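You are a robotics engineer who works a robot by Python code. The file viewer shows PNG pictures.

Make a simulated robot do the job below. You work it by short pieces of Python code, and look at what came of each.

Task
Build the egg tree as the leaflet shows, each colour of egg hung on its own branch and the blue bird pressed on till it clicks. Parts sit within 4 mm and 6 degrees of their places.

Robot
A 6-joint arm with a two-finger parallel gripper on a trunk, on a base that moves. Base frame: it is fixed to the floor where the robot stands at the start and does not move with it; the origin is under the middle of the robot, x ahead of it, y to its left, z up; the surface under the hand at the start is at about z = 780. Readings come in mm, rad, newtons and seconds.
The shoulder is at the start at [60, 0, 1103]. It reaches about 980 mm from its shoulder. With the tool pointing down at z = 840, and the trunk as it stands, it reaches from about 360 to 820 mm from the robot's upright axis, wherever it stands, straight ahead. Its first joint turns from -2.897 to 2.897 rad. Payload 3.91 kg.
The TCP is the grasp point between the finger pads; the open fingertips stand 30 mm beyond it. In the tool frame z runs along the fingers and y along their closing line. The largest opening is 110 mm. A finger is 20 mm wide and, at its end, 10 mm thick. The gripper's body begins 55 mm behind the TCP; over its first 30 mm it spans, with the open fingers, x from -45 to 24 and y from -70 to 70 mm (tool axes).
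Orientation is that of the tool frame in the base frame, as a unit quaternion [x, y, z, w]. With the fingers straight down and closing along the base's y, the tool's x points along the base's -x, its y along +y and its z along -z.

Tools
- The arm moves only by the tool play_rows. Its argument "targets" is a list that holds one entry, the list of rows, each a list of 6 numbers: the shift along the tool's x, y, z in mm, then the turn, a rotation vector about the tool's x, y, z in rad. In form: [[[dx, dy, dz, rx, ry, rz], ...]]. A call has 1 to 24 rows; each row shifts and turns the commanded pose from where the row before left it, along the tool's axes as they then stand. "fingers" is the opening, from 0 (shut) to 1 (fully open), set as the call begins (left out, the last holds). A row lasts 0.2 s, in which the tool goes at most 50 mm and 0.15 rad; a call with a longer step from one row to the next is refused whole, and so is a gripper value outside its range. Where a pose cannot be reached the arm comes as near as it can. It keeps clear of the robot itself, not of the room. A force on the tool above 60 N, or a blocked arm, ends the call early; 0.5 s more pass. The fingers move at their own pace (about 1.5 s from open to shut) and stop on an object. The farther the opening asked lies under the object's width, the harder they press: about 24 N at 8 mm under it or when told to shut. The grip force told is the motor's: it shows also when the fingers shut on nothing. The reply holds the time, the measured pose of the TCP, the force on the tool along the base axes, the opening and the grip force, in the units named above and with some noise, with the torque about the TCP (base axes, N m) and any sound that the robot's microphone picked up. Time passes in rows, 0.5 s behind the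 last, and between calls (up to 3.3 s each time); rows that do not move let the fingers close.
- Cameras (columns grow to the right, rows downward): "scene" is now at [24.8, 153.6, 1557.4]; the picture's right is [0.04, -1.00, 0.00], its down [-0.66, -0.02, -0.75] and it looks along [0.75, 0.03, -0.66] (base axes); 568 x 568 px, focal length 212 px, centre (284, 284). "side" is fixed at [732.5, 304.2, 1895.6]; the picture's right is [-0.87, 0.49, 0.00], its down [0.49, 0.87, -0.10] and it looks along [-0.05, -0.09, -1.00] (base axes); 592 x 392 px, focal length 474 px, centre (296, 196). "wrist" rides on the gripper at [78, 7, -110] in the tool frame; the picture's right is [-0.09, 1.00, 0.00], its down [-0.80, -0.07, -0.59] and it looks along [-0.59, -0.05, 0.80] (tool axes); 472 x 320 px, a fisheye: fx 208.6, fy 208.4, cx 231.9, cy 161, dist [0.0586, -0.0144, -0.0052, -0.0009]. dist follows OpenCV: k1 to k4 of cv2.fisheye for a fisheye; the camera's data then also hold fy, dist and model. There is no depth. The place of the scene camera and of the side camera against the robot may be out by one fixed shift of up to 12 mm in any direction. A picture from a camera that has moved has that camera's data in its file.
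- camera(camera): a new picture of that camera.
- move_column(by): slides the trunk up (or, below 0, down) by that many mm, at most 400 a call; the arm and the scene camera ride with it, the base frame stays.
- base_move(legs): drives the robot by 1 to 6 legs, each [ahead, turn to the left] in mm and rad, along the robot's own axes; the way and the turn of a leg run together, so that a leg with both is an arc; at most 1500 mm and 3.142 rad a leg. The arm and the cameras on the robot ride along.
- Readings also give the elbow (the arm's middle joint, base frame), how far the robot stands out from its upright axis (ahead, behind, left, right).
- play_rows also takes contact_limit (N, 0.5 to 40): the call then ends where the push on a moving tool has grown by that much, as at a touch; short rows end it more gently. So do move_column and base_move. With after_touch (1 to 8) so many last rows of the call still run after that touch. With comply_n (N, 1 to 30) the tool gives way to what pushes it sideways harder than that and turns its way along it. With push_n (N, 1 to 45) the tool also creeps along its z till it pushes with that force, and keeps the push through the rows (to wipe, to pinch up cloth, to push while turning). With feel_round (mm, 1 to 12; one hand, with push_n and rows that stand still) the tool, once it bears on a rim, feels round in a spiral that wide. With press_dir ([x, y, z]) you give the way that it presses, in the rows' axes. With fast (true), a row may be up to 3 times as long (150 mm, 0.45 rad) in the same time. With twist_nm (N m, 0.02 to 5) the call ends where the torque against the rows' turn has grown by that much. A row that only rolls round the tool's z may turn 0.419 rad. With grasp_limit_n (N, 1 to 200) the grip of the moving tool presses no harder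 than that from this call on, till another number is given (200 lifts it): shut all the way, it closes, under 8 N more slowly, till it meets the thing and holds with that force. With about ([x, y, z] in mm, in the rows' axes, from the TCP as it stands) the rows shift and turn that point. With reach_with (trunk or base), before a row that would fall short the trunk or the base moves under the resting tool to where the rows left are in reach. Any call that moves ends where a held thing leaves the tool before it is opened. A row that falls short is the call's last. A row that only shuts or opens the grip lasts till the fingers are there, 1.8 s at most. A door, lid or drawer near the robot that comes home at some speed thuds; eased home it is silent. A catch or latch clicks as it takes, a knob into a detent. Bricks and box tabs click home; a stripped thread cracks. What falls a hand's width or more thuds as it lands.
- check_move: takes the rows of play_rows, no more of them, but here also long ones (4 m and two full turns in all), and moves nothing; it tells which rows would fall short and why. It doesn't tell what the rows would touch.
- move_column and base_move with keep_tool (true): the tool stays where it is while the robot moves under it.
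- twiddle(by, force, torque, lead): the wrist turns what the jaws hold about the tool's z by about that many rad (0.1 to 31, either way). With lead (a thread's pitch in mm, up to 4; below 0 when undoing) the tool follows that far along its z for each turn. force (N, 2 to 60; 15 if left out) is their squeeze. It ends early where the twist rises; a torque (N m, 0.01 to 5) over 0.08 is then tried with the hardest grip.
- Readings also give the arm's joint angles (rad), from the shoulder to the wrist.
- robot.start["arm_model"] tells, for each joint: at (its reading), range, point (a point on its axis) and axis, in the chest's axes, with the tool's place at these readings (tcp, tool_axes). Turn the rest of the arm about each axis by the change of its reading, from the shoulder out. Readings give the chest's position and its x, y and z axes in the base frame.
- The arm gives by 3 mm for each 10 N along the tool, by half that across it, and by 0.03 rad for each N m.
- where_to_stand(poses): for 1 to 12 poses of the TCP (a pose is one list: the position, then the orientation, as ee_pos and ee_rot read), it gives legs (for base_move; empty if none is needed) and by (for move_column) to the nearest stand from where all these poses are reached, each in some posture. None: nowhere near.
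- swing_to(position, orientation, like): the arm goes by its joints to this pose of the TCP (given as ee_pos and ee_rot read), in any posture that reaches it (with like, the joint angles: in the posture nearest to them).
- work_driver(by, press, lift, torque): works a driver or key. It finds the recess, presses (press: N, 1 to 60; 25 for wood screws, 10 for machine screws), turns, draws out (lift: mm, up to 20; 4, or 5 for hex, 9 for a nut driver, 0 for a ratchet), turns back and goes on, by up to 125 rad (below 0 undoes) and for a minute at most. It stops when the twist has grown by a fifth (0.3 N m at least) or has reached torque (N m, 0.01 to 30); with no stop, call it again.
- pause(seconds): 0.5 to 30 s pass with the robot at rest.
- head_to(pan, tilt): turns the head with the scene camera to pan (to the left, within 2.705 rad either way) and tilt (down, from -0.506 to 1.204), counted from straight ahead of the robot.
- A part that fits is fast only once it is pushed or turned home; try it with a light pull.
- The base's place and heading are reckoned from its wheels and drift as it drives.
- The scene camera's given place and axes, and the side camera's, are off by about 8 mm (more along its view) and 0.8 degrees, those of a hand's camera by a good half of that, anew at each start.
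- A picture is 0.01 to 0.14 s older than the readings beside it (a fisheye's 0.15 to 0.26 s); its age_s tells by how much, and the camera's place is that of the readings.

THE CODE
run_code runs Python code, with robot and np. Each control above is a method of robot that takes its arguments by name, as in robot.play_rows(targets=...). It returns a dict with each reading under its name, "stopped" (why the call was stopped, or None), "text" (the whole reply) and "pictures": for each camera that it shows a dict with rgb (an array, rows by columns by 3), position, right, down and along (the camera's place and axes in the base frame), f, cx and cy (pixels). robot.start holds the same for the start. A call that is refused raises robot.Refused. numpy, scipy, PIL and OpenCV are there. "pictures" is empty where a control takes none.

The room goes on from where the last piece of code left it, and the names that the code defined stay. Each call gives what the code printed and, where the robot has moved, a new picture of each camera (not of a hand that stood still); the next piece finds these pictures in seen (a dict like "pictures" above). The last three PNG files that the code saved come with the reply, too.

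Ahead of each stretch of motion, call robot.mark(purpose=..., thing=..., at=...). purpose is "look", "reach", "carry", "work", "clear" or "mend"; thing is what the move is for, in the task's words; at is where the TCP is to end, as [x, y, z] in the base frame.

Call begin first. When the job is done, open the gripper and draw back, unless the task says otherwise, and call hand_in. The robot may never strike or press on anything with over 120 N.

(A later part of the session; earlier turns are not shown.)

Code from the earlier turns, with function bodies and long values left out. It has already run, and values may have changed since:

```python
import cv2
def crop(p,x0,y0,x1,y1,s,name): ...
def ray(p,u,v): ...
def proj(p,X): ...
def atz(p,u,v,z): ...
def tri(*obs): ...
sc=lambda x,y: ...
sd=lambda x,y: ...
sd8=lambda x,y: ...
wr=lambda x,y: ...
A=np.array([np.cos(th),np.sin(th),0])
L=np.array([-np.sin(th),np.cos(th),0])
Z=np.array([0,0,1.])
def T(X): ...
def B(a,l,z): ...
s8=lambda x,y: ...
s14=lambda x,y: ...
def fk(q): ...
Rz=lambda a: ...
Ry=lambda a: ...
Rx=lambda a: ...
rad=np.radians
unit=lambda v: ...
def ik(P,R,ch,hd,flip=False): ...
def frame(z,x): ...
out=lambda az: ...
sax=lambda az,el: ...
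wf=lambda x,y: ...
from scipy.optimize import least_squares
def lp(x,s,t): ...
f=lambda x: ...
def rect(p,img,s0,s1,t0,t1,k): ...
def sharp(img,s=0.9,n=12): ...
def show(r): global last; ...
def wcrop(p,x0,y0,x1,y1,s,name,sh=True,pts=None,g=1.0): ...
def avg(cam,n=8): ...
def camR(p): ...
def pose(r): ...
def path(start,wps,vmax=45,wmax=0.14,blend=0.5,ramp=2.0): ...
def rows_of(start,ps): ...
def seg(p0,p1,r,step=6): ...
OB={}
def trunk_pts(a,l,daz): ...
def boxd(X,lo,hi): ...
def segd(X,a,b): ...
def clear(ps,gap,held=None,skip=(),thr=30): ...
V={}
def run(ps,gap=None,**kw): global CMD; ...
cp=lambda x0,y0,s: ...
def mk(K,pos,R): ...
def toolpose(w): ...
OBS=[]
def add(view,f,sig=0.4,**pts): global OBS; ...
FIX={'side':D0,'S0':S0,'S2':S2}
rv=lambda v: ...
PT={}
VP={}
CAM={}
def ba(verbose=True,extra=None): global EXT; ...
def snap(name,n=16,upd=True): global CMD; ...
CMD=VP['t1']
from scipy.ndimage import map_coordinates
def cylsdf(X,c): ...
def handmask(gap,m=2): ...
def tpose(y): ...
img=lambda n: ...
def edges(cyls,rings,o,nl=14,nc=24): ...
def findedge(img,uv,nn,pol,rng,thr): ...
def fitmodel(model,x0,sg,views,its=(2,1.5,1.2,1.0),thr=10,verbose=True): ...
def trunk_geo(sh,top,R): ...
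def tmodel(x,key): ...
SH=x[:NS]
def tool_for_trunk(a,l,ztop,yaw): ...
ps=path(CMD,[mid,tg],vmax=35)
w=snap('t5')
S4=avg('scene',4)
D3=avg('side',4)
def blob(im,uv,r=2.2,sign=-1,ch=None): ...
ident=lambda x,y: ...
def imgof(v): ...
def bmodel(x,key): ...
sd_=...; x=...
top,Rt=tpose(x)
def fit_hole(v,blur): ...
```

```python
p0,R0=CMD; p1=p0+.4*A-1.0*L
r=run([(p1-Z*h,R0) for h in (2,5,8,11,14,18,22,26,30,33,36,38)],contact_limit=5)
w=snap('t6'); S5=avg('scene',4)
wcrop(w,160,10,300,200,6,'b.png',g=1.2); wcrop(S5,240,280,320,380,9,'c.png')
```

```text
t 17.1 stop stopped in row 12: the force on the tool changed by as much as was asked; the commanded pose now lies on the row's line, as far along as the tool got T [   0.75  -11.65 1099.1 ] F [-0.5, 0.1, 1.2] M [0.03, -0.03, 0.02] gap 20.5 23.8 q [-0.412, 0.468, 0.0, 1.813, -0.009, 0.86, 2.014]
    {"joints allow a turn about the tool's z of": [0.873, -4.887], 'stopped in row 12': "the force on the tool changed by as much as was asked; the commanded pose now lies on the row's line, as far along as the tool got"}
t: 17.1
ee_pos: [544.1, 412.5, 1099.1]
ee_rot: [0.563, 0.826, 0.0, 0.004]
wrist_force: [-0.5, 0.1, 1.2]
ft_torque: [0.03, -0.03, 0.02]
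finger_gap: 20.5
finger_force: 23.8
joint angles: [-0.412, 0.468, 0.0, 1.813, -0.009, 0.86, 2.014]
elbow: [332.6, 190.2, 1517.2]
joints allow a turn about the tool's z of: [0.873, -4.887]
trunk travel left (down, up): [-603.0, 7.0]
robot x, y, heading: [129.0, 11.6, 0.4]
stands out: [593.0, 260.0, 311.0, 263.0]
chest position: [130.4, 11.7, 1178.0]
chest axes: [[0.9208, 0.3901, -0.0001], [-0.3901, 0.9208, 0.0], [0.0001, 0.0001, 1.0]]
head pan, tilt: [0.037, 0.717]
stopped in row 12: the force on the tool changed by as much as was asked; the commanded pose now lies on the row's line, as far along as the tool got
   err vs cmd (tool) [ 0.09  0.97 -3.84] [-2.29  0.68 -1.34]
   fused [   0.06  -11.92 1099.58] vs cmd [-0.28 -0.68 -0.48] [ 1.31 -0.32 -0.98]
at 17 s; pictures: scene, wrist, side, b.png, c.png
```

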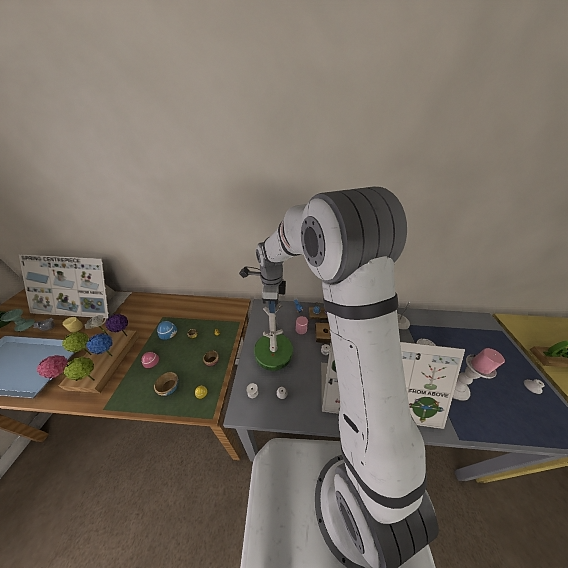

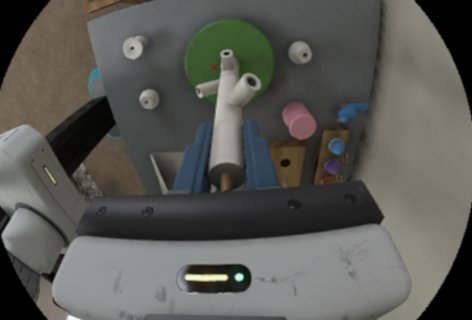

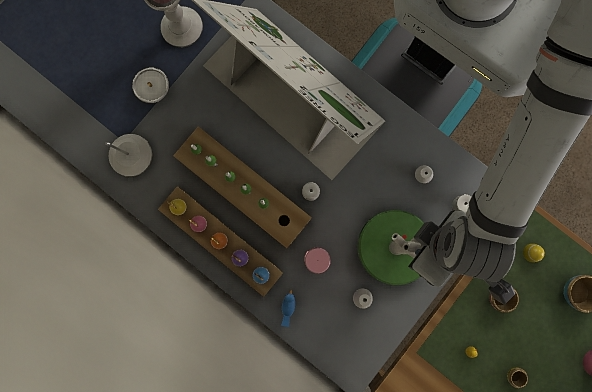

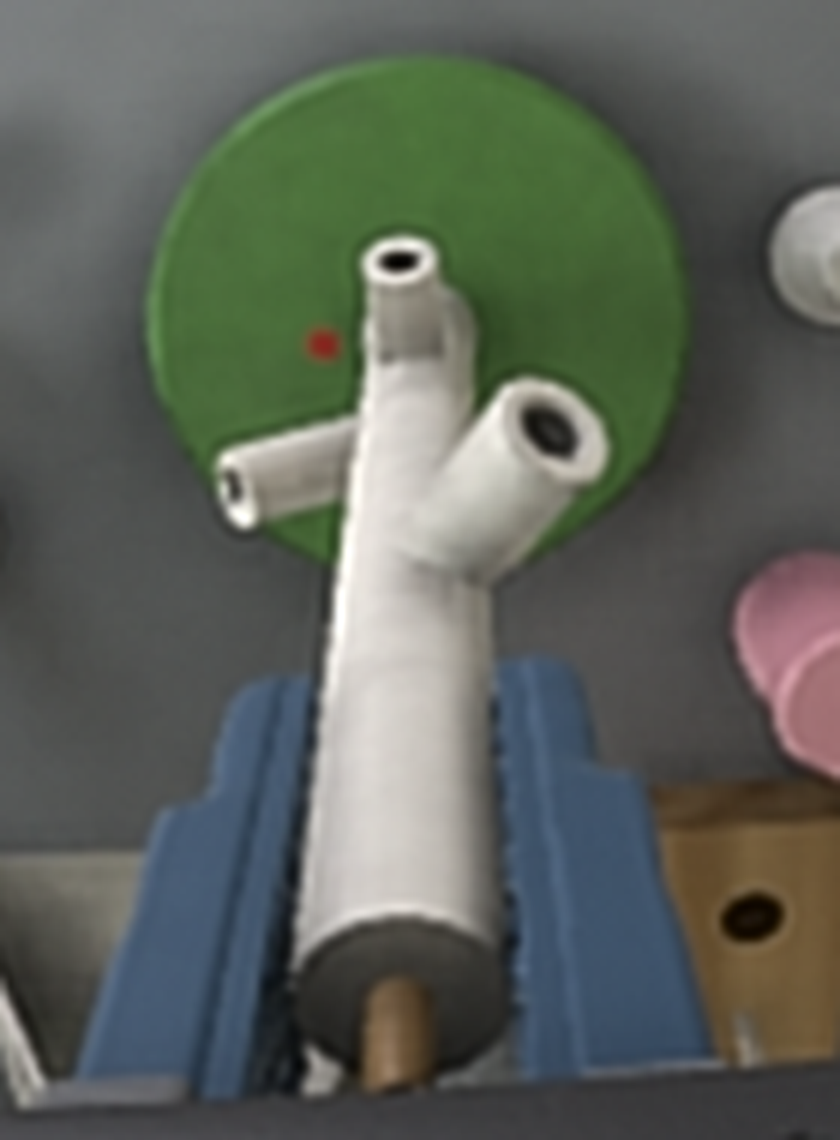

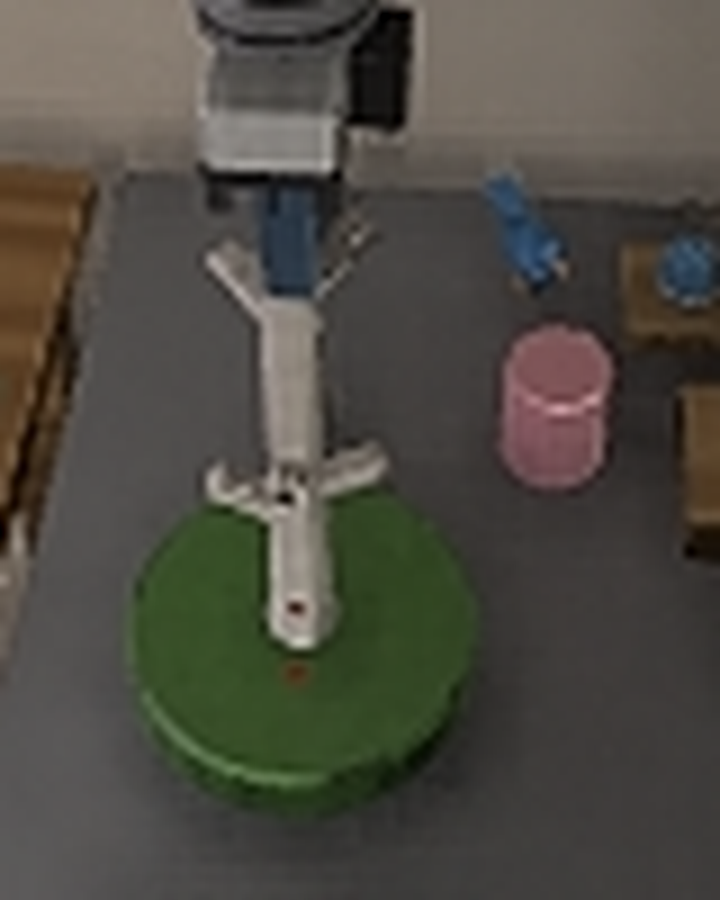

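```python
robot.mark(purpose='work',thing='tree trunk',at=list(CMD[0]))
def still(n,**kw):
    global CMD
    r=robot.play_rows(targets=[[[0]*6]*n],**kw); show(r); return r
r=still(5,push_n=20); print(r['text'][-400:]); w=snap('t7')
x,sd_,M=fitmodel(lambda x,k:trunk_geo(SH,*tpose(x))[:2],[0,-11.6,T(CMD[0])[2]+21,0,0,0],[2,2,2,1,1,3],[(0,CAM['t7'],img('t7'),handmask(21))]); print(x,sd_)
```

```text
t 18.2 stop None T [   0.79  -12.09 1099.  ] F [-0.9, -1.1, 19.2] M [-0.04, 0.14, 0.01] gap 20.5 23.5 q [-0.41, 0.471, 0.0, 1.81, -0.007, 0.86, 2.012]
    {'mean force': [0.0, -0.71, 14.86], "joints allow a turn about the tool's z of": [0.873, -4.887]}
1.81, -0.007, 0.86, 2.012]
elbow: [336.4, 191.5, 1516.9]
joints allow a turn about the tool's z of: [0.873, -4.887]
trunk travel left (down, up): [-603.0, 7.0]
robot x, y, heading: [128.9, 11.6, 0.4]
stands out: [593.0, 260.0, 310.0, 263.0]
chest position: [129.2, 11.2, 1177.3]
chest axes: [[0.9208, 0.3901, 0.0011], [-0.3901, 0.9208, 0.0005], [-0.0008, -0.0009, 1.0]]
head pan, tilt: [0.037, 0.717]
   fused [  -0.46  -12.52 1099.1 ] vs cmd [-0.61 -0.52  0.48] [ 0.18  2.07 -0.52]
n [268] rms px 0.33704153919635294
[  -0.9   -12.68 1120.02    0.33   -0.08   -0.05] [0.05 0.13 0.22 0.04 0.02 0.09]
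at 18 s; pictures: scene, wrist, side
```

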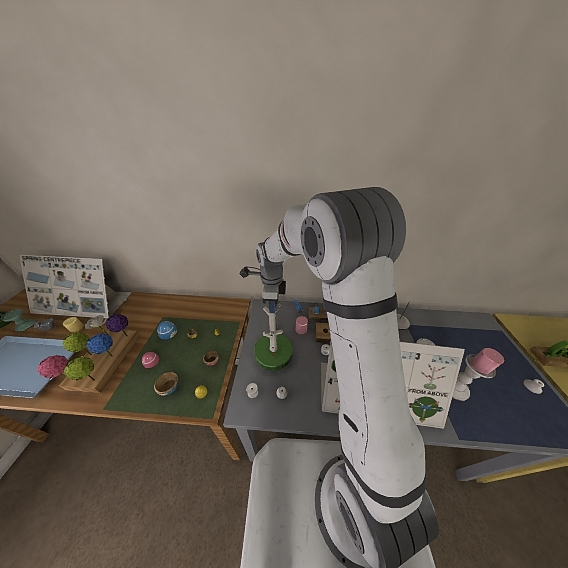

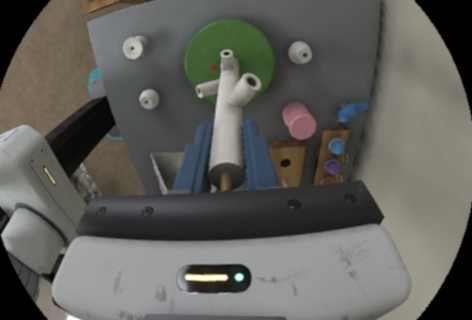

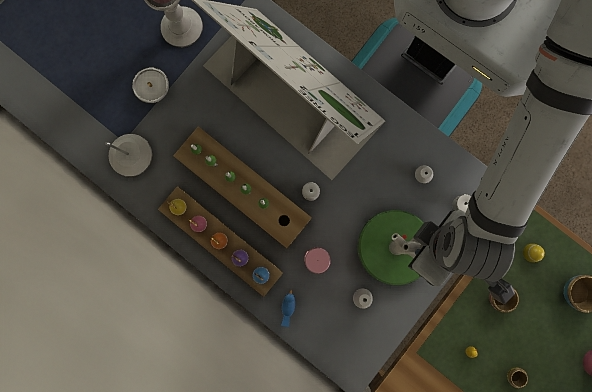

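```python
def rows(rr,**kw):
    r=robot.play_rows(targets=[[[float(v) for v in x] for x in rr]],**kw); show(r); return r
r=rows([[0,0,-2,0,0,0],[0,0,-2,0,0,0],[0,0,-1,0,0,0]])
if r['wrist_force'][2]>-1.5 and r['ee_pos'][2]<1102:
    r=rows([[0,0,-1.3,0,0,0],[0,0,-1.2,0,0,0],[0]*6,[0]*6])
w=snap('t8')
```

```text
t 19.0 stop None T [   0.87  -11.37 1099.1 ] F [0.5, -0.1, 9.1] M [-0.07, 0.04, 0.0] gap 20.5 24.4 q [-0.412, 0.469, 0.0, 1.81, -0.01, 0.862, 2.016]
    {"joints allow a turn about the tool's z of": [0.873, -4.887]}
t 19.9 stop None T [  -1.79  -12.34 1100.5 ] F [-0.6, 0.4, 1.8] M [0.03, -0.07, 0.02] gap 20.5 24.2 q [-0.414, 0.466, 0.0, 1.815, -0.01, 0.857, 2.018]
    {'mean force': [0.61, 0.24, 2.24], "joints allow a turn about the tool's z of": [0.873, -4.887]}
   fused [  -2.06  -11.9  1099.92] vs cmd [ 0.6  -1.61 -0.84] [-2.56 -2.08  1.34]
at 20 s; pictures: scene, wrist, side
```

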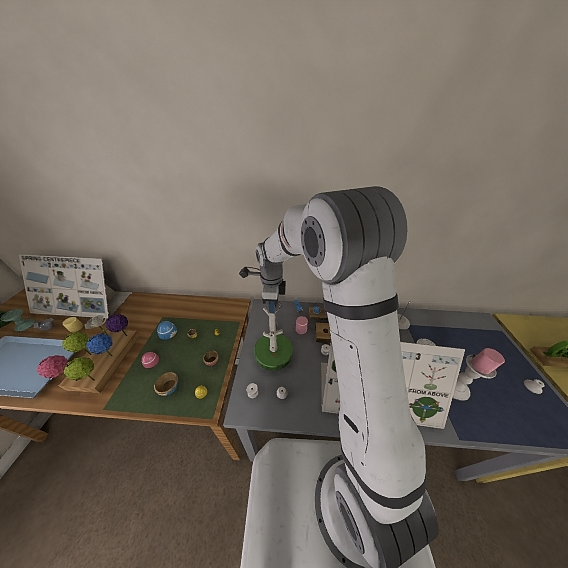

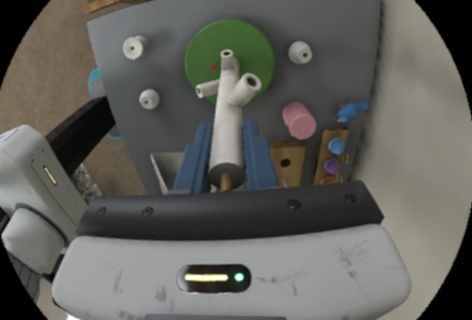

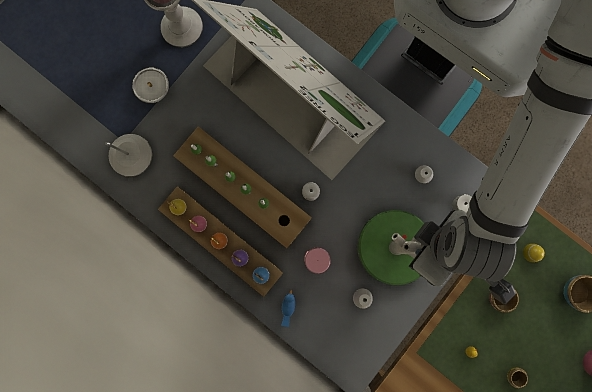

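```python
r=rows([[0,0.5,-1.5,0,0,0],[0,0.5,-1.5,0,0,0],[0]*6,[0]*6,[0]*6])
w=snap('t9')
for v in ['t6','t7','t8','t9']: print(v,blob(imgof(v),(213.5,67),3.6,1,[1,-1,0]))
```

```text
t 21.0 stop None T [  -0.52  -12.64 1101.4 ] F [0.1, -0.3, -0.5] M [-0.01, 0.07, 0.01] gap 20.5 24.1 q [-0.412, 0.469, 0.0, 1.805, -0.009, 0.871, 2.014]
    {'mean force': [0.03, -0.1, -0.73], "joints allow a turn about the tool's z of": [0.873, -4.887]}
   fused [  -0.27  -12.19 1101.85] vs cmd [-0.28  1.81 -1.91] [ 5.21 -1.38 -0.65]
t6 [213.43  66.96]
t7 [213.41  66.95]
t8 [213.49  66.92]
t9 [213.49  66.82]
at 21 s; pictures: scene, wrist, side
```

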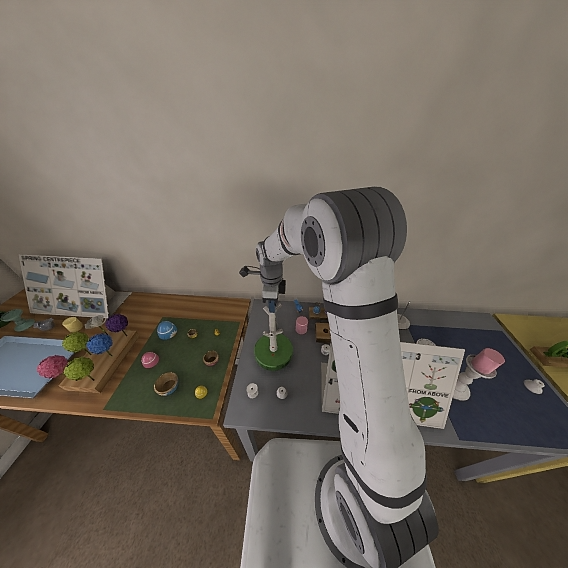

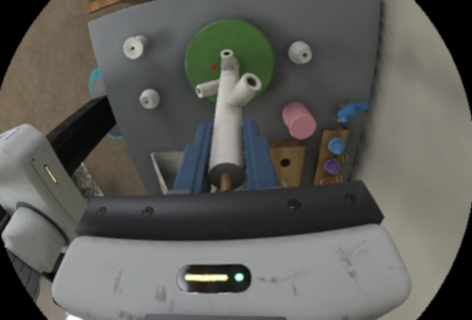

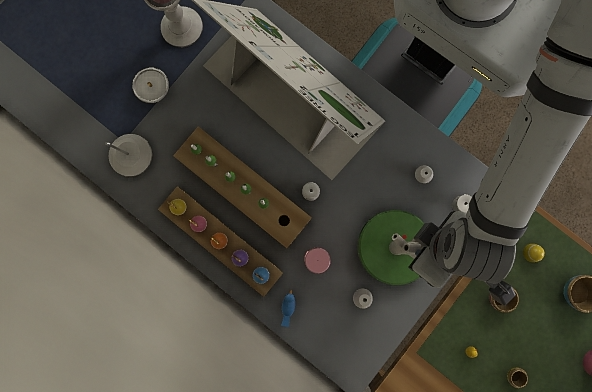

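```python
r=still(7,push_n=34); print([l for l in r['text'].split('\n') if 'sound' in l or 'click' in l]); w=snap('t10')
x,sd_,M=fitmodel(lambda x,k:trunk_geo(SH,*tpose(x))[:2],[0,-11.6,T(CMD[0])[2]+21,0,0,0],[2,2,2,1,1,3],[(0,CAM['t10'],img('t10'),handmask(21))]); print(x,sd_)
print(blob(imgof('t10'),(213.5,67),3.6,1,[1,-1,0]))
S6=avg('scene',4); wcrop(S6,258,325,288,365,25,'c.png')
```

```text
t 22.6 stop None T [  -0.08  -14.22 1098.3 ] F [-0.8, -2.0, 31.5] M [-0.1, 0.19, 0.04] gap 20.4 23.9 q [-0.41, 0.478, 0.0, 1.808, -0.007, 0.853, 2.011]
    {'mean force': [-0.27, -1.43, 22.39], "joints allow a turn about the tool's z of": [0.873, -4.887]}
[]
   fused [  -0.55  -13.46 1097.84] vs cmd [-1.23 -0.27  4.02] [-6.35  3.29 -0.95]
n [269] rms px 0.36243364642054055
[  -0.84  -13.8  1120.31    0.27   -0.02   -0.21] [0.05 0.13 0.22 0.04 0.02 0.09]
[212.44  67.53]
at 23 s; pictures: scene, wrist, side, c.png
```

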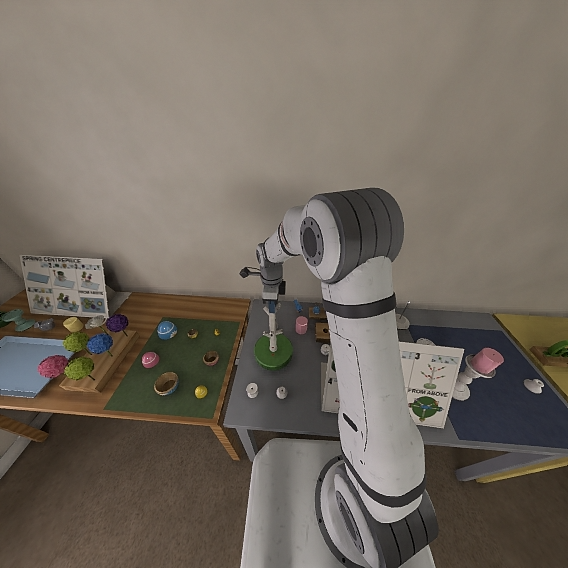

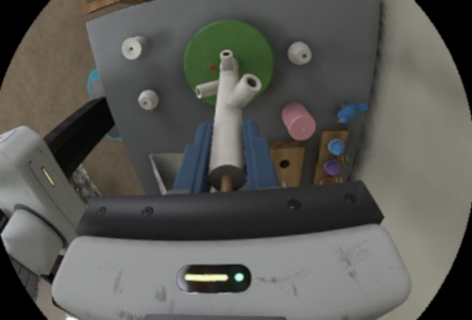

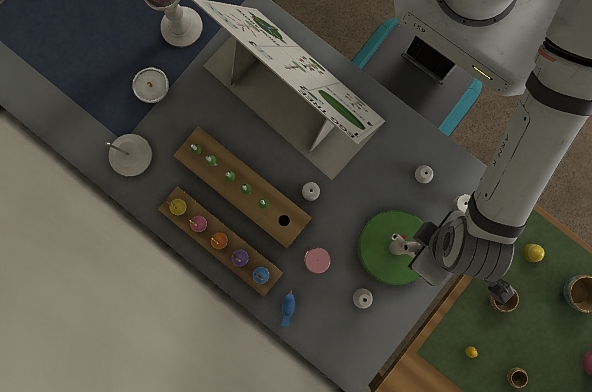

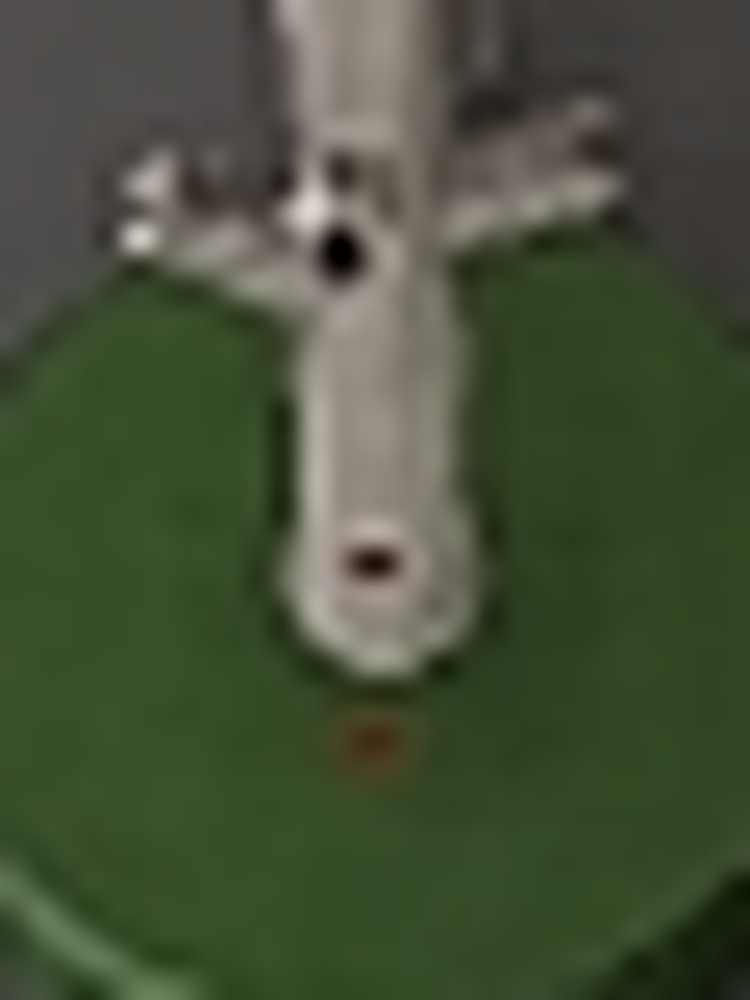

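```python
robot.mark(purpose='clear',thing='tree trunk',at=list(B(0,-12,1185)))
r=rows([[0.3,0,-4,0,0,0],[0.3,0,-4,0,0,0],[0.3,0,-4,0,0,0]])
r=still(1,fingers=36/110); w=snap('t11')
x,sd_,M=fitmodel(lambda x,k:trunk_geo(SH,*tpose(x))[:2],[0,-11.6,1120,0,0,0],[2,2,2,1,1,3],[(0,CAM['t11'],img('t11'),handmask(36))]); print(x,sd_); TX=x
def set_tree():
    cy,_,mo=trunk_geo(SH,*tpose(TX)); OB['trunk']=np.vstack([seg(c[0],c[1]-unit(c[1]-c[0])*min(c[2]*.5,2),c[2]) for c in cy]); return mo
MO=set_tree()
for i in range(1,6): k=PT['k%d'%i]; OB['b%d'%i]=np.vstack([seg(k-Z*(k[2]-812),k+Z*35,4),[[*(k-5*Z),11]]])
for k,l in dict(bl=-214,pu=-276,pi=-400,ye=-461,**{'or':-338}).items(): OB['e'+k]=np.array([[*B(237,l,808),21],[*B(237,l,848),16]])
OB['rack'][:,:3]+=-11*L-4*Z; OB['candle'][:,:3]+=-11*L; OB['leaflet'][:,:3]+=-8*L; OB['stick'][:,:3]+=-10*L
for i in range(4): OB['bell%d'%i][:,:3]+=-10*L
RP=Rz(rad(-1))@frame(-Z,-A); p0,R0=CMD; k=PT['k1']; g=k+Z*42
ps1=path(CMD,[(p0+Z*95,R0),(B(95,-250,1170),Rz(rad(-25))@RP),(g+Z*110,RP),(g,RP)],vmax=45,ramp=2)
clear(ps1,36)
```

```text
t 23.5 stop None T [  -0.04  -10.68 1098.3 ] F [0.5, -1.0, 3.4] M [-0.13, -0.15, -0.01] gap 20.4 23.9 q [-0.415, 0.473, 0.0, 1.81, -0.016, 0.859, 2.023]
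    {"joints allow a turn about the tool's z of": [0.873, -4.887]}
t 24.7 stop None T [   0.3   -10.38 1098.3 ] F [0.1, 0.5, 0.6] M [0.02, -0.02, -0.01] gap 35.4 0.2 q [-0.417, 0.473, 0.0, 1.81, -0.016, 0.859, 2.023]
    {'mean force': [0.17, 0.26, -0.2], "joints allow a turn about the tool's z of": [0.873, -4.887]}
   fused [   0.09   -9.88 1097.88] vs cmd [ 3.59  0.6  -0.06] [ 0.92 -7.13 -0.35]
n [288] rms px 0.38969392248793205
[  -0.71  -13.3  1120.5     0.48   -0.15    0.14] [0.05 0.13 0.2  0.04 0.02 0.08]
rows 19 near: {('trunk', 'finger'): (7, 1), ('trunk', 'body'): (28, 0), ('b1', 'finger'): (14, 18), ('b2', 'finger'): (13, 18)}
  joint margin [2.44 1.14 0.76 2.84 0.93 0.98] max step [0.06 0.07 0.04 0.   0.08 0.2 ] min q5 0.63
at 25 s; pictures: scene, wrist, side
```

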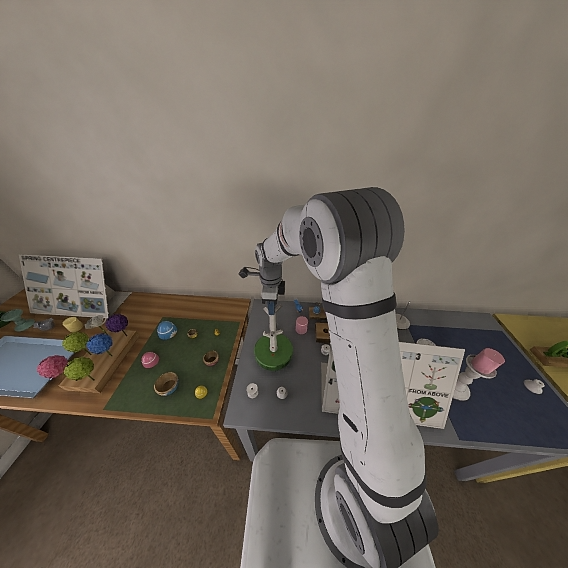

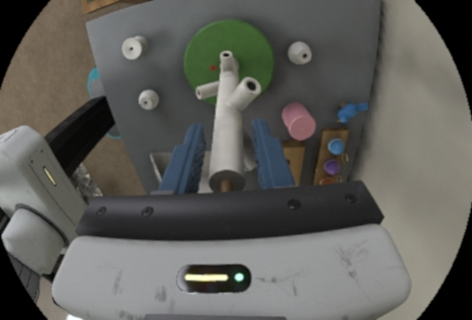

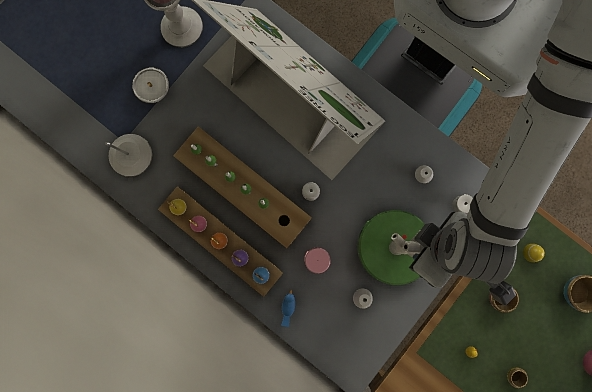

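```python
robot.mark(purpose='reach',thing='long branch',at=list(g))
def slowend(ps,tail): return ps+tail
ps1=path(CMD,[(p0+Z*85,R0),(B(95,-230,1160),Rz(rad(-35))@RP),(g+Z*100,RP),(g,RP)],vmax=45,ramp=2.5); clear(ps1,30)
r=run(ps1,30); w=snap('b1g'); S7=avg('scene',4); D7=avg('side',4)
wcrop(w,0,0,472,240,3,'a.png',g=1.2,pts=[proj(CAM['b1g'],X) for X in PT.values()]); wcrop(w,170,80,290,200,9,'b.png',g=1.2)
```

```text
rows 18 near: {('trunk', 'finger'): (4, 1), ('trunk', 'body'): (26, 0), ('b1', 'finger'): (11, 17), ('b2', 'finger'): (16, 17)}
  joint margin [2.44 1.14 0.76 2.84 0.95 0.98] max step [0.07 0.07 0.04 0.   0.07 0.21] min q5 0.63
t 28.9 stop None T [ 106.33 -306.61  903.7 ] F [-0.4, -0.5, -0.2] M [0.0, -0.02, -0.01] gap 29.4 0.0 q [0.152, 0.925, 0.0, 1.597, 0.007, 0.625, -0.12]
    {"joints allow a turn about the tool's z of": [3.142, -2.793]}
   err vs cmd (tool) [ 2.82 -1.89  4.37] [-5.03  5.16  6.19]
   fused [ 106.89 -305.44  903.29] vs cmd [ 2.29 -0.72  4.78] [-5.02  4.57  6.23]
at 29 s; pictures: scene, wrist, side, a.png, b.png
```

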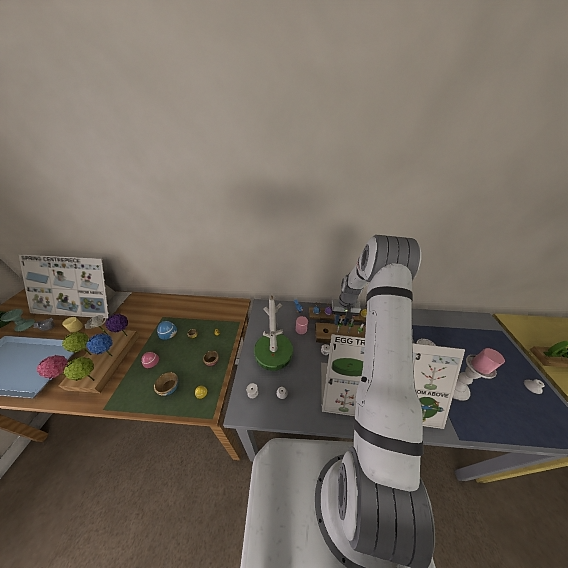

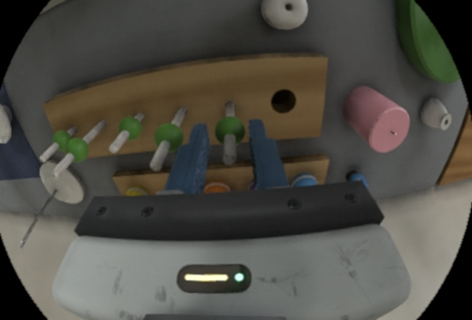

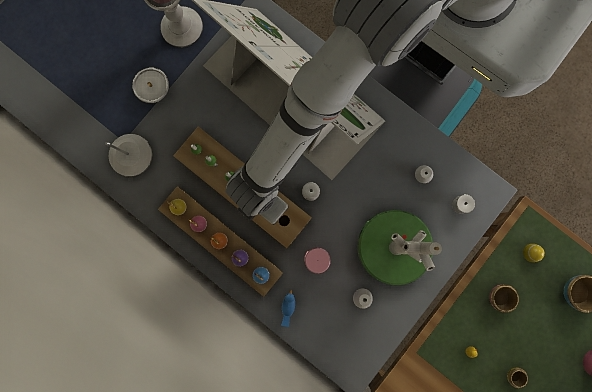

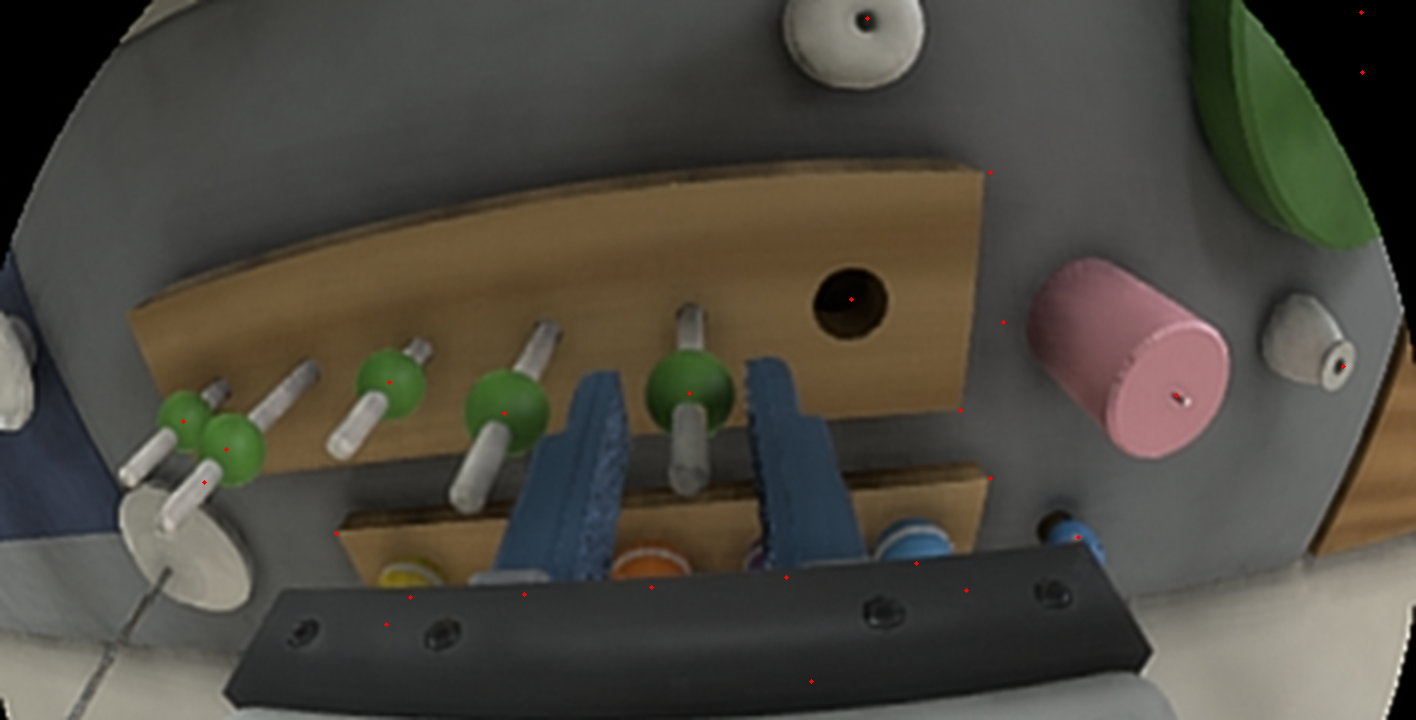

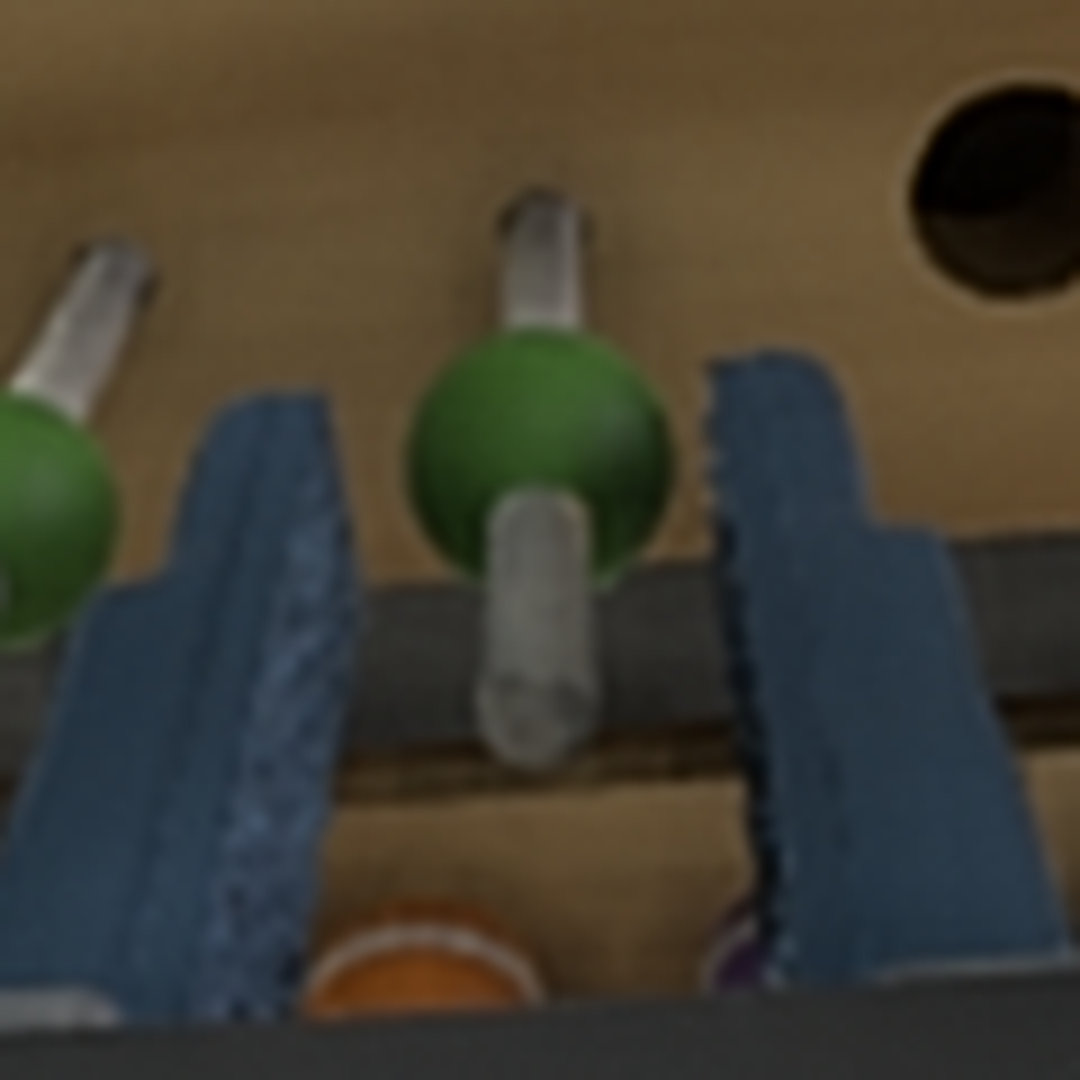

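```python
add('b1g',cp(0,0,3),0.5,k2=(507,412),k3=(391,384),k4=(233,449),k5=(186,420),rhole=(850,303),rFL=(984,173),rBL=(961,409),v3=(1340,365),cand=(1176,397),eFR=(338,532),eFL=(990,477),t2=(468,496),t3=(341,445),t4=(168,520),t5=(128,477))
add('b1g',cp(170,80,9),0.3,k1=(541,463),t1=(537,712))
add('b1g',ident,0.3,v4=blob(imgof('b1g'),(288.3,6.5),5))
add('t2',cp(0,0,3),0.5,t1=(577,243),t2=(481,260),t3=(413,260),t4=(319,294),t5=(279,294))
ba(['b1g']+['k%d'%i for i in range(1,6)]+['t%d'%i for i in range(1,6)])
p,R=VP['b1g']; print(T(p),R.T@(PT['k1']-p),R.T@(PT['t1']-p))
```

```text
ext [-4.45  1.79  3.49 -2.63  0.84 -2.71] sd [0.43 0.29 0.47 1.04 1.62 1.4 ] cost 53.3 261
tool res [ 0.48 -0.22  0.32 -0.76 -0.18  0.2  -0.34 -0.2   0.24  0.54 -0.45  0.54  0.12  0.27 -0.07  0.74]
b1g [-0.29 -0.18  0.44 -0.23  0.12 -0.18]
t1 [ 0.09 -0.06 -0.14 -0.3  -0.21 -0.26]
t2 [ 0.17  0.05  0.04  0.29 -0.35 -0.  ]
t4 [-0.02  0.3  -0.22  0.78  0.05  0.04]
t5 [ 0.06  0.2  -0.04  0.48  0.02  0.94]
k1 [ 109.57 -304.72  865.77] [0.66 0.41 1.34]
k2 [ 108.37 -354.41  866.48] [0.75 0.5  1.41]
k3 [ 107.76 -404.07  835.85] [0.87 0.68 1.57]
k4 [ 107.5  -454.41  865.32] [0.85 0.73 1.25]
k5 [ 106.73 -504.52  835.22] [0.94 0.89 1.39]
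t1 [ 108.38 -304.67  904.88] [1.09 0.49 1.72]
t2 [ 108.47 -354.05  903.92] [1.02 0.52 1.42]
t3 [ 107.63 -403.89  874.19] [1.07 0.77 1.54]
t4 [ 107.51 -453.95  902.43] [0.98 0.84 1.16]
t5 [ 107.01 -504.04  873.66] [1.13 1.03 1.36]
[ 106.55 -305.5   903.73] [-3.18  0.67 37.94] [-1.81  0.87 -1.15]
at 29 s; pictures: none, as the robot has not moved
```

```python
CMD=VP['b1g']; g=B(109.2,-304.7,908.3)
r=run([(g,RP)],20)
r=run([CMD],0); w=snap('b1c',upd=False)
robot.mark(purpose='carry',thing='long branch',at=list(MO['pi'][0]+MO['pi'][1]*95))
r=run([(g+Z*h,RP) for h in (6,18,38,60,75)]); w=snap('b1u')
wcrop(V['b1c'],170,70,290,190,7,'a.png',g=1.4); wcrop(w,170,70,290,190,9,'b.png',g=1.4)
```

```text
t 29.6 stop None T [ 108.7  -305.84  908.6 ] F [0.3, -0.4, 0.2] M [-0.01, 0.06, -0.01] gap 19.5 0.0 q [0.148, 0.916, 0.0, 1.597, -0.005, 0.623, -0.115]
    {"joints allow a turn about the tool's z of": [3.142, -2.793]}
   err vs cmd (tool) [ 0.48 -1.15 -0.3 ] [ 2.7  -3.56 -0.07]
t 30.4 stop None T [ 109.33 -305.35  912.3 ] F [-0.4, 0.3, 8.3] M [0.01, 0.08, 0.04] gap 6.6 24.2 q [0.148, 0.911, 0.0, 1.595, -0.002, 0.628, -0.117]
    {'mean force': [-0.27, 0.34, 6.22], "joints allow a turn about the tool's z of": [3.142, -2.793]}
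   err vs cmd (tool) [-0.14 -0.64 -4.  ] [ 0.74 -3.93 -0.07]
   fused [ 109.18 -304.72  912.6 ] vs cmd [ 0.02 -0.02 -4.3 ] [ 1.04 -6.12 -1.73]
t 31.8 stop None T [ 108.68 -305.08  982.8 ] F [0.2, -1.4, -0.2] M [0.02, 0.02, 0.0] gap 6.6 23.9 q [0.148, 0.787, 0.0, 1.607, -0.003, 0.744, -0.115]
    {"joints allow a turn about the tool's z of": [3.142, -2.793]}
   err vs cmd (tool) [ 0.51 -0.39  0.5 ] [ 2.7  -3.56 -0.07]
   fused [ 109.53 -304.8   982.86] vs cmd [-0.33 -0.09  0.44] [ 2.84 -4.4  -1.17]
at 32 s; pictures: scene, wrist, side, a.png, b.png
```

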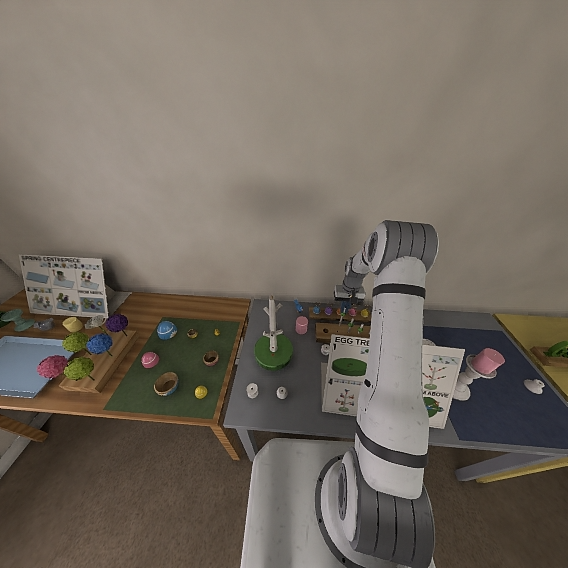

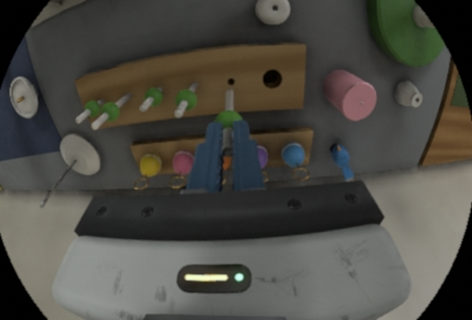

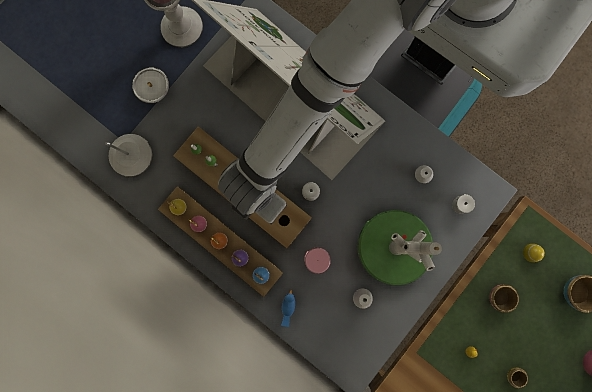

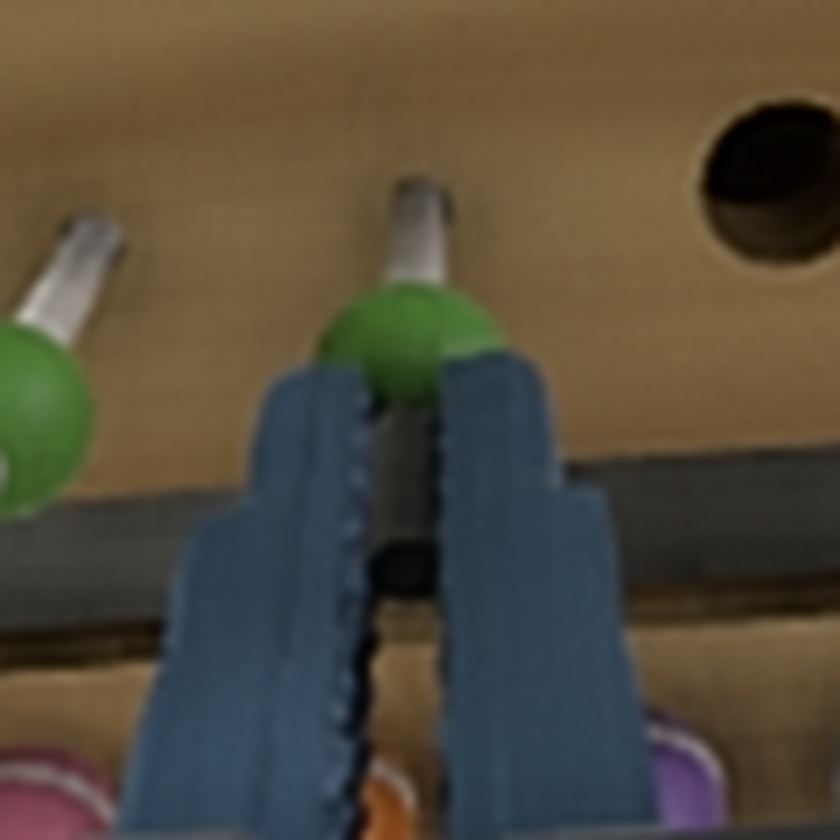

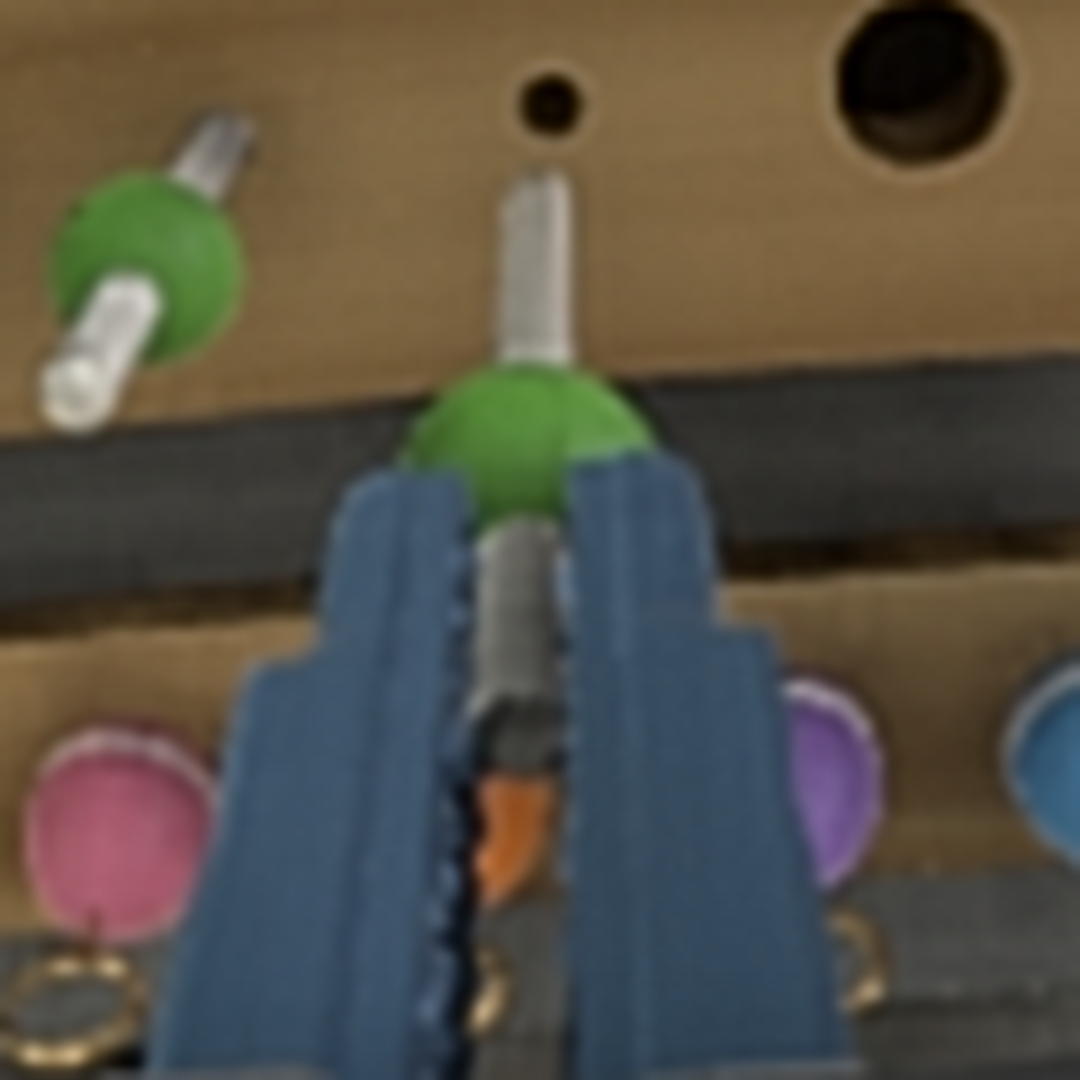

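```python
add('b1u',cp(170,70,9),0.3,k2=(148,268),t2=(80,393),rhole=(922,78),h1=(552,104))
add('side',ident,0.3,h1=blob(D7['all'][0],(266,205),3)) if False else None
add('b1u',ident,0.3,v4=blob(imgof('b1u'),proj(CAM['b1u'],PT['v4']),4))
ba(['b1u','k1','k2','t2'])
def ballring(c,r,o,pol=0):
    d=np.linalg.norm(o-c); ax=(o-c)/d; return (c+ax*r*r/d,ax,r*np.sqrt(1-r*r/d/d),pol)
TC=CAM['tool']
def brmodel(x,key=0):
    c=x[:3]; ax=unit([np.tan(rad(x[3])),np.tan(rad(x[4])),1]); o=CAM['tool']['position']
    return [(c+ax*36,c+ax*(x[5]-4),x[6])],[ballring(c,x[7],o)]
xb,sb,M=fitmodel(lambda x,k:([],[ballring(x[:3],x[3],TC['position'])]),[-3.2,.7,37.9,11],[2,2,.01,1],[(0,TC,imgof('b1g'),handmask(29))],thr=5); print(xb,sb)
RB=xb[3]
xb,sb,M=fitmodel(brmodel,[0,0,46,0,0,80,4,RB],[.5,1,5,.5,2,.01,.5,.01],[(0,TC,imgof('b1u'),handmask(7,1))],thr=6); print(xb,sb)
wcrop(V['b1u'],205,75,255,165,12,'a.png',g=1.4,pts=np.vstack([M[0][1],proj(TC,np.array([[0,0,z] for z in (0,10,20,30,40,100,110,120,130,140.)]))]))
```

```text
ext [-4.37  1.75  3.56 -2.82  0.13 -2.92] sd [0.43 0.28 0.47 1.02 1.64 1.38] cost 64.0 269
tool res [ 0.47 -0.24  0.31 -0.77 -0.18  0.19 -0.34 -0.21  0.22  0.53 -0.47  0.52  0.12  0.27 -0.08  0.73]
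b1u [ 0.3  -0.47 -0.99 -0.71 -0.95  0.03]
t2 [ 0.09  0.1   0.24  0.33 -0.1   0.02]
  res b1u v4 [-0.59  0.53]
k1 [ 109.52 -304.43  866.58] [0.65 0.39 1.39]
k2 [ 108.43 -354.14  867.21] [0.71 0.45 1.46]
t2 [ 109.3  -354.52  903.63] [0.95 0.47 1.53]
n [20] rms px 0.26204372617548927
[-3.1   0.58 37.9  11.54] [0.1  0.07 0.01 0.06]
n [37] rms px 0.13267319101935354
[ 0.1   0.01 43.15  0.1  -0.1  80.    3.93 11.54] [0.49 0.14 1.26 0.51 0.15 0.01 0.07 0.01]
at 32 s; pictures: a.png
```

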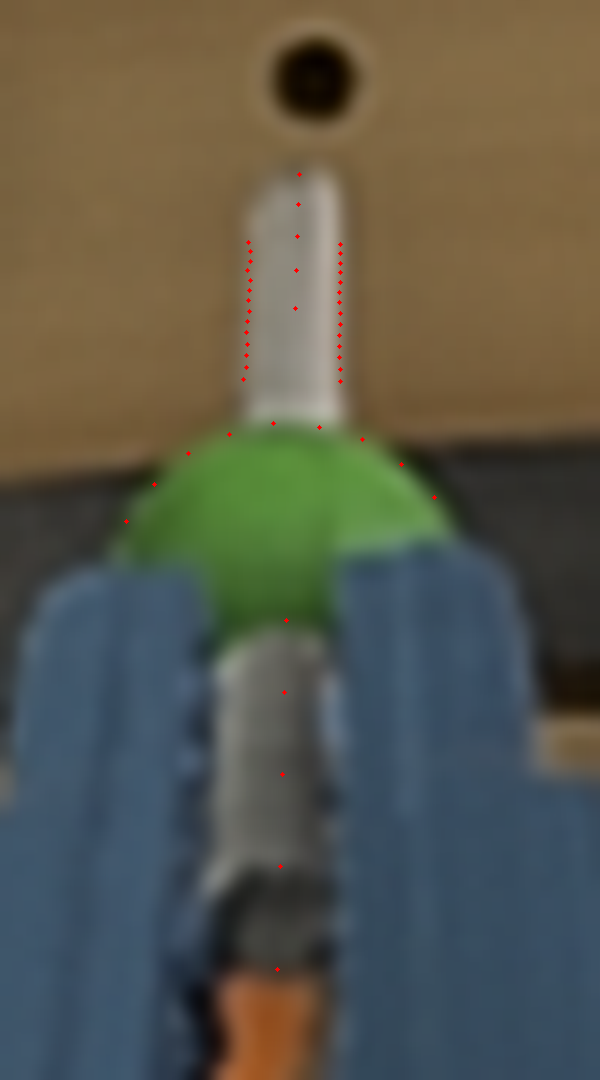

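```python
OB.pop('b1',None)
def brheld(ln): return np.vstack([seg(np.array([0,0,30.]),np.array([0,0,ln-4.]),4,4),[[0,0,43,12]]])
m,ax=MO['pi']; ax=sax(90,32); RI=frame(-ax,-A); print(T(m))
pre=m+ax*(129+14)
ps=path(CMD,[(B(120,-150,1040),frame(-sax(90,75),-A)),(B(95,110,1050),frame(-sax(90,42),-A)),(pre+ax*25+A*10,RI),(pre,RI)],vmax=45); clear(ps,7,brheld(129),thr=60)
```

```text
[ -0.26  25.31 918.46]
rows 15 near: {('b2', 'held'): (42, 0), ('rack', 'held'): (47, 0), ('candle', 'held'): (51, 5), ('trunk', 'cam'): (1, 6), ('trunk', 'held'): (8, 14)}
  joint margin [2.02 0.79 0.7  2.24 0.13 2.04] max step [0.1  0.11 0.19 0.09 0.17 0.15] min q5 0.74
at 32 s; pictures: none, as the robot has not moved
```

```python
ps=path(CMD,[(B(110,-150,1090),frame(-sax(90,78),-A)),(B(90,40,1100),frame(-sax(90,55),-A)),(pre+ax*30+A*15+Z*15,frame(-sax(90,35),-A)),(pre,RI)],vmax=45); clear(ps,7,brheld(129),thr=60)
print(robot.check_move(targets=[rows_of(CMD,ps)])['text'])
```

```text
rows 16 near: {('b2', 'held'): (41, 0), ('rack', 'held'): (49, 0), ('trunk', 'cam'): (39, 6), ('trunk', 'finger'): (45, 10), ('trunk', 'held'): (8, 15)}
  joint margin [2.02 0.81 0.79 2.25 0.16 2.04] max step [0.09 0.1  0.12 0.07 0.12 0.11] min q5 0.75
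every row is in reach
at 32 s; pictures: scene, wrist, side
```

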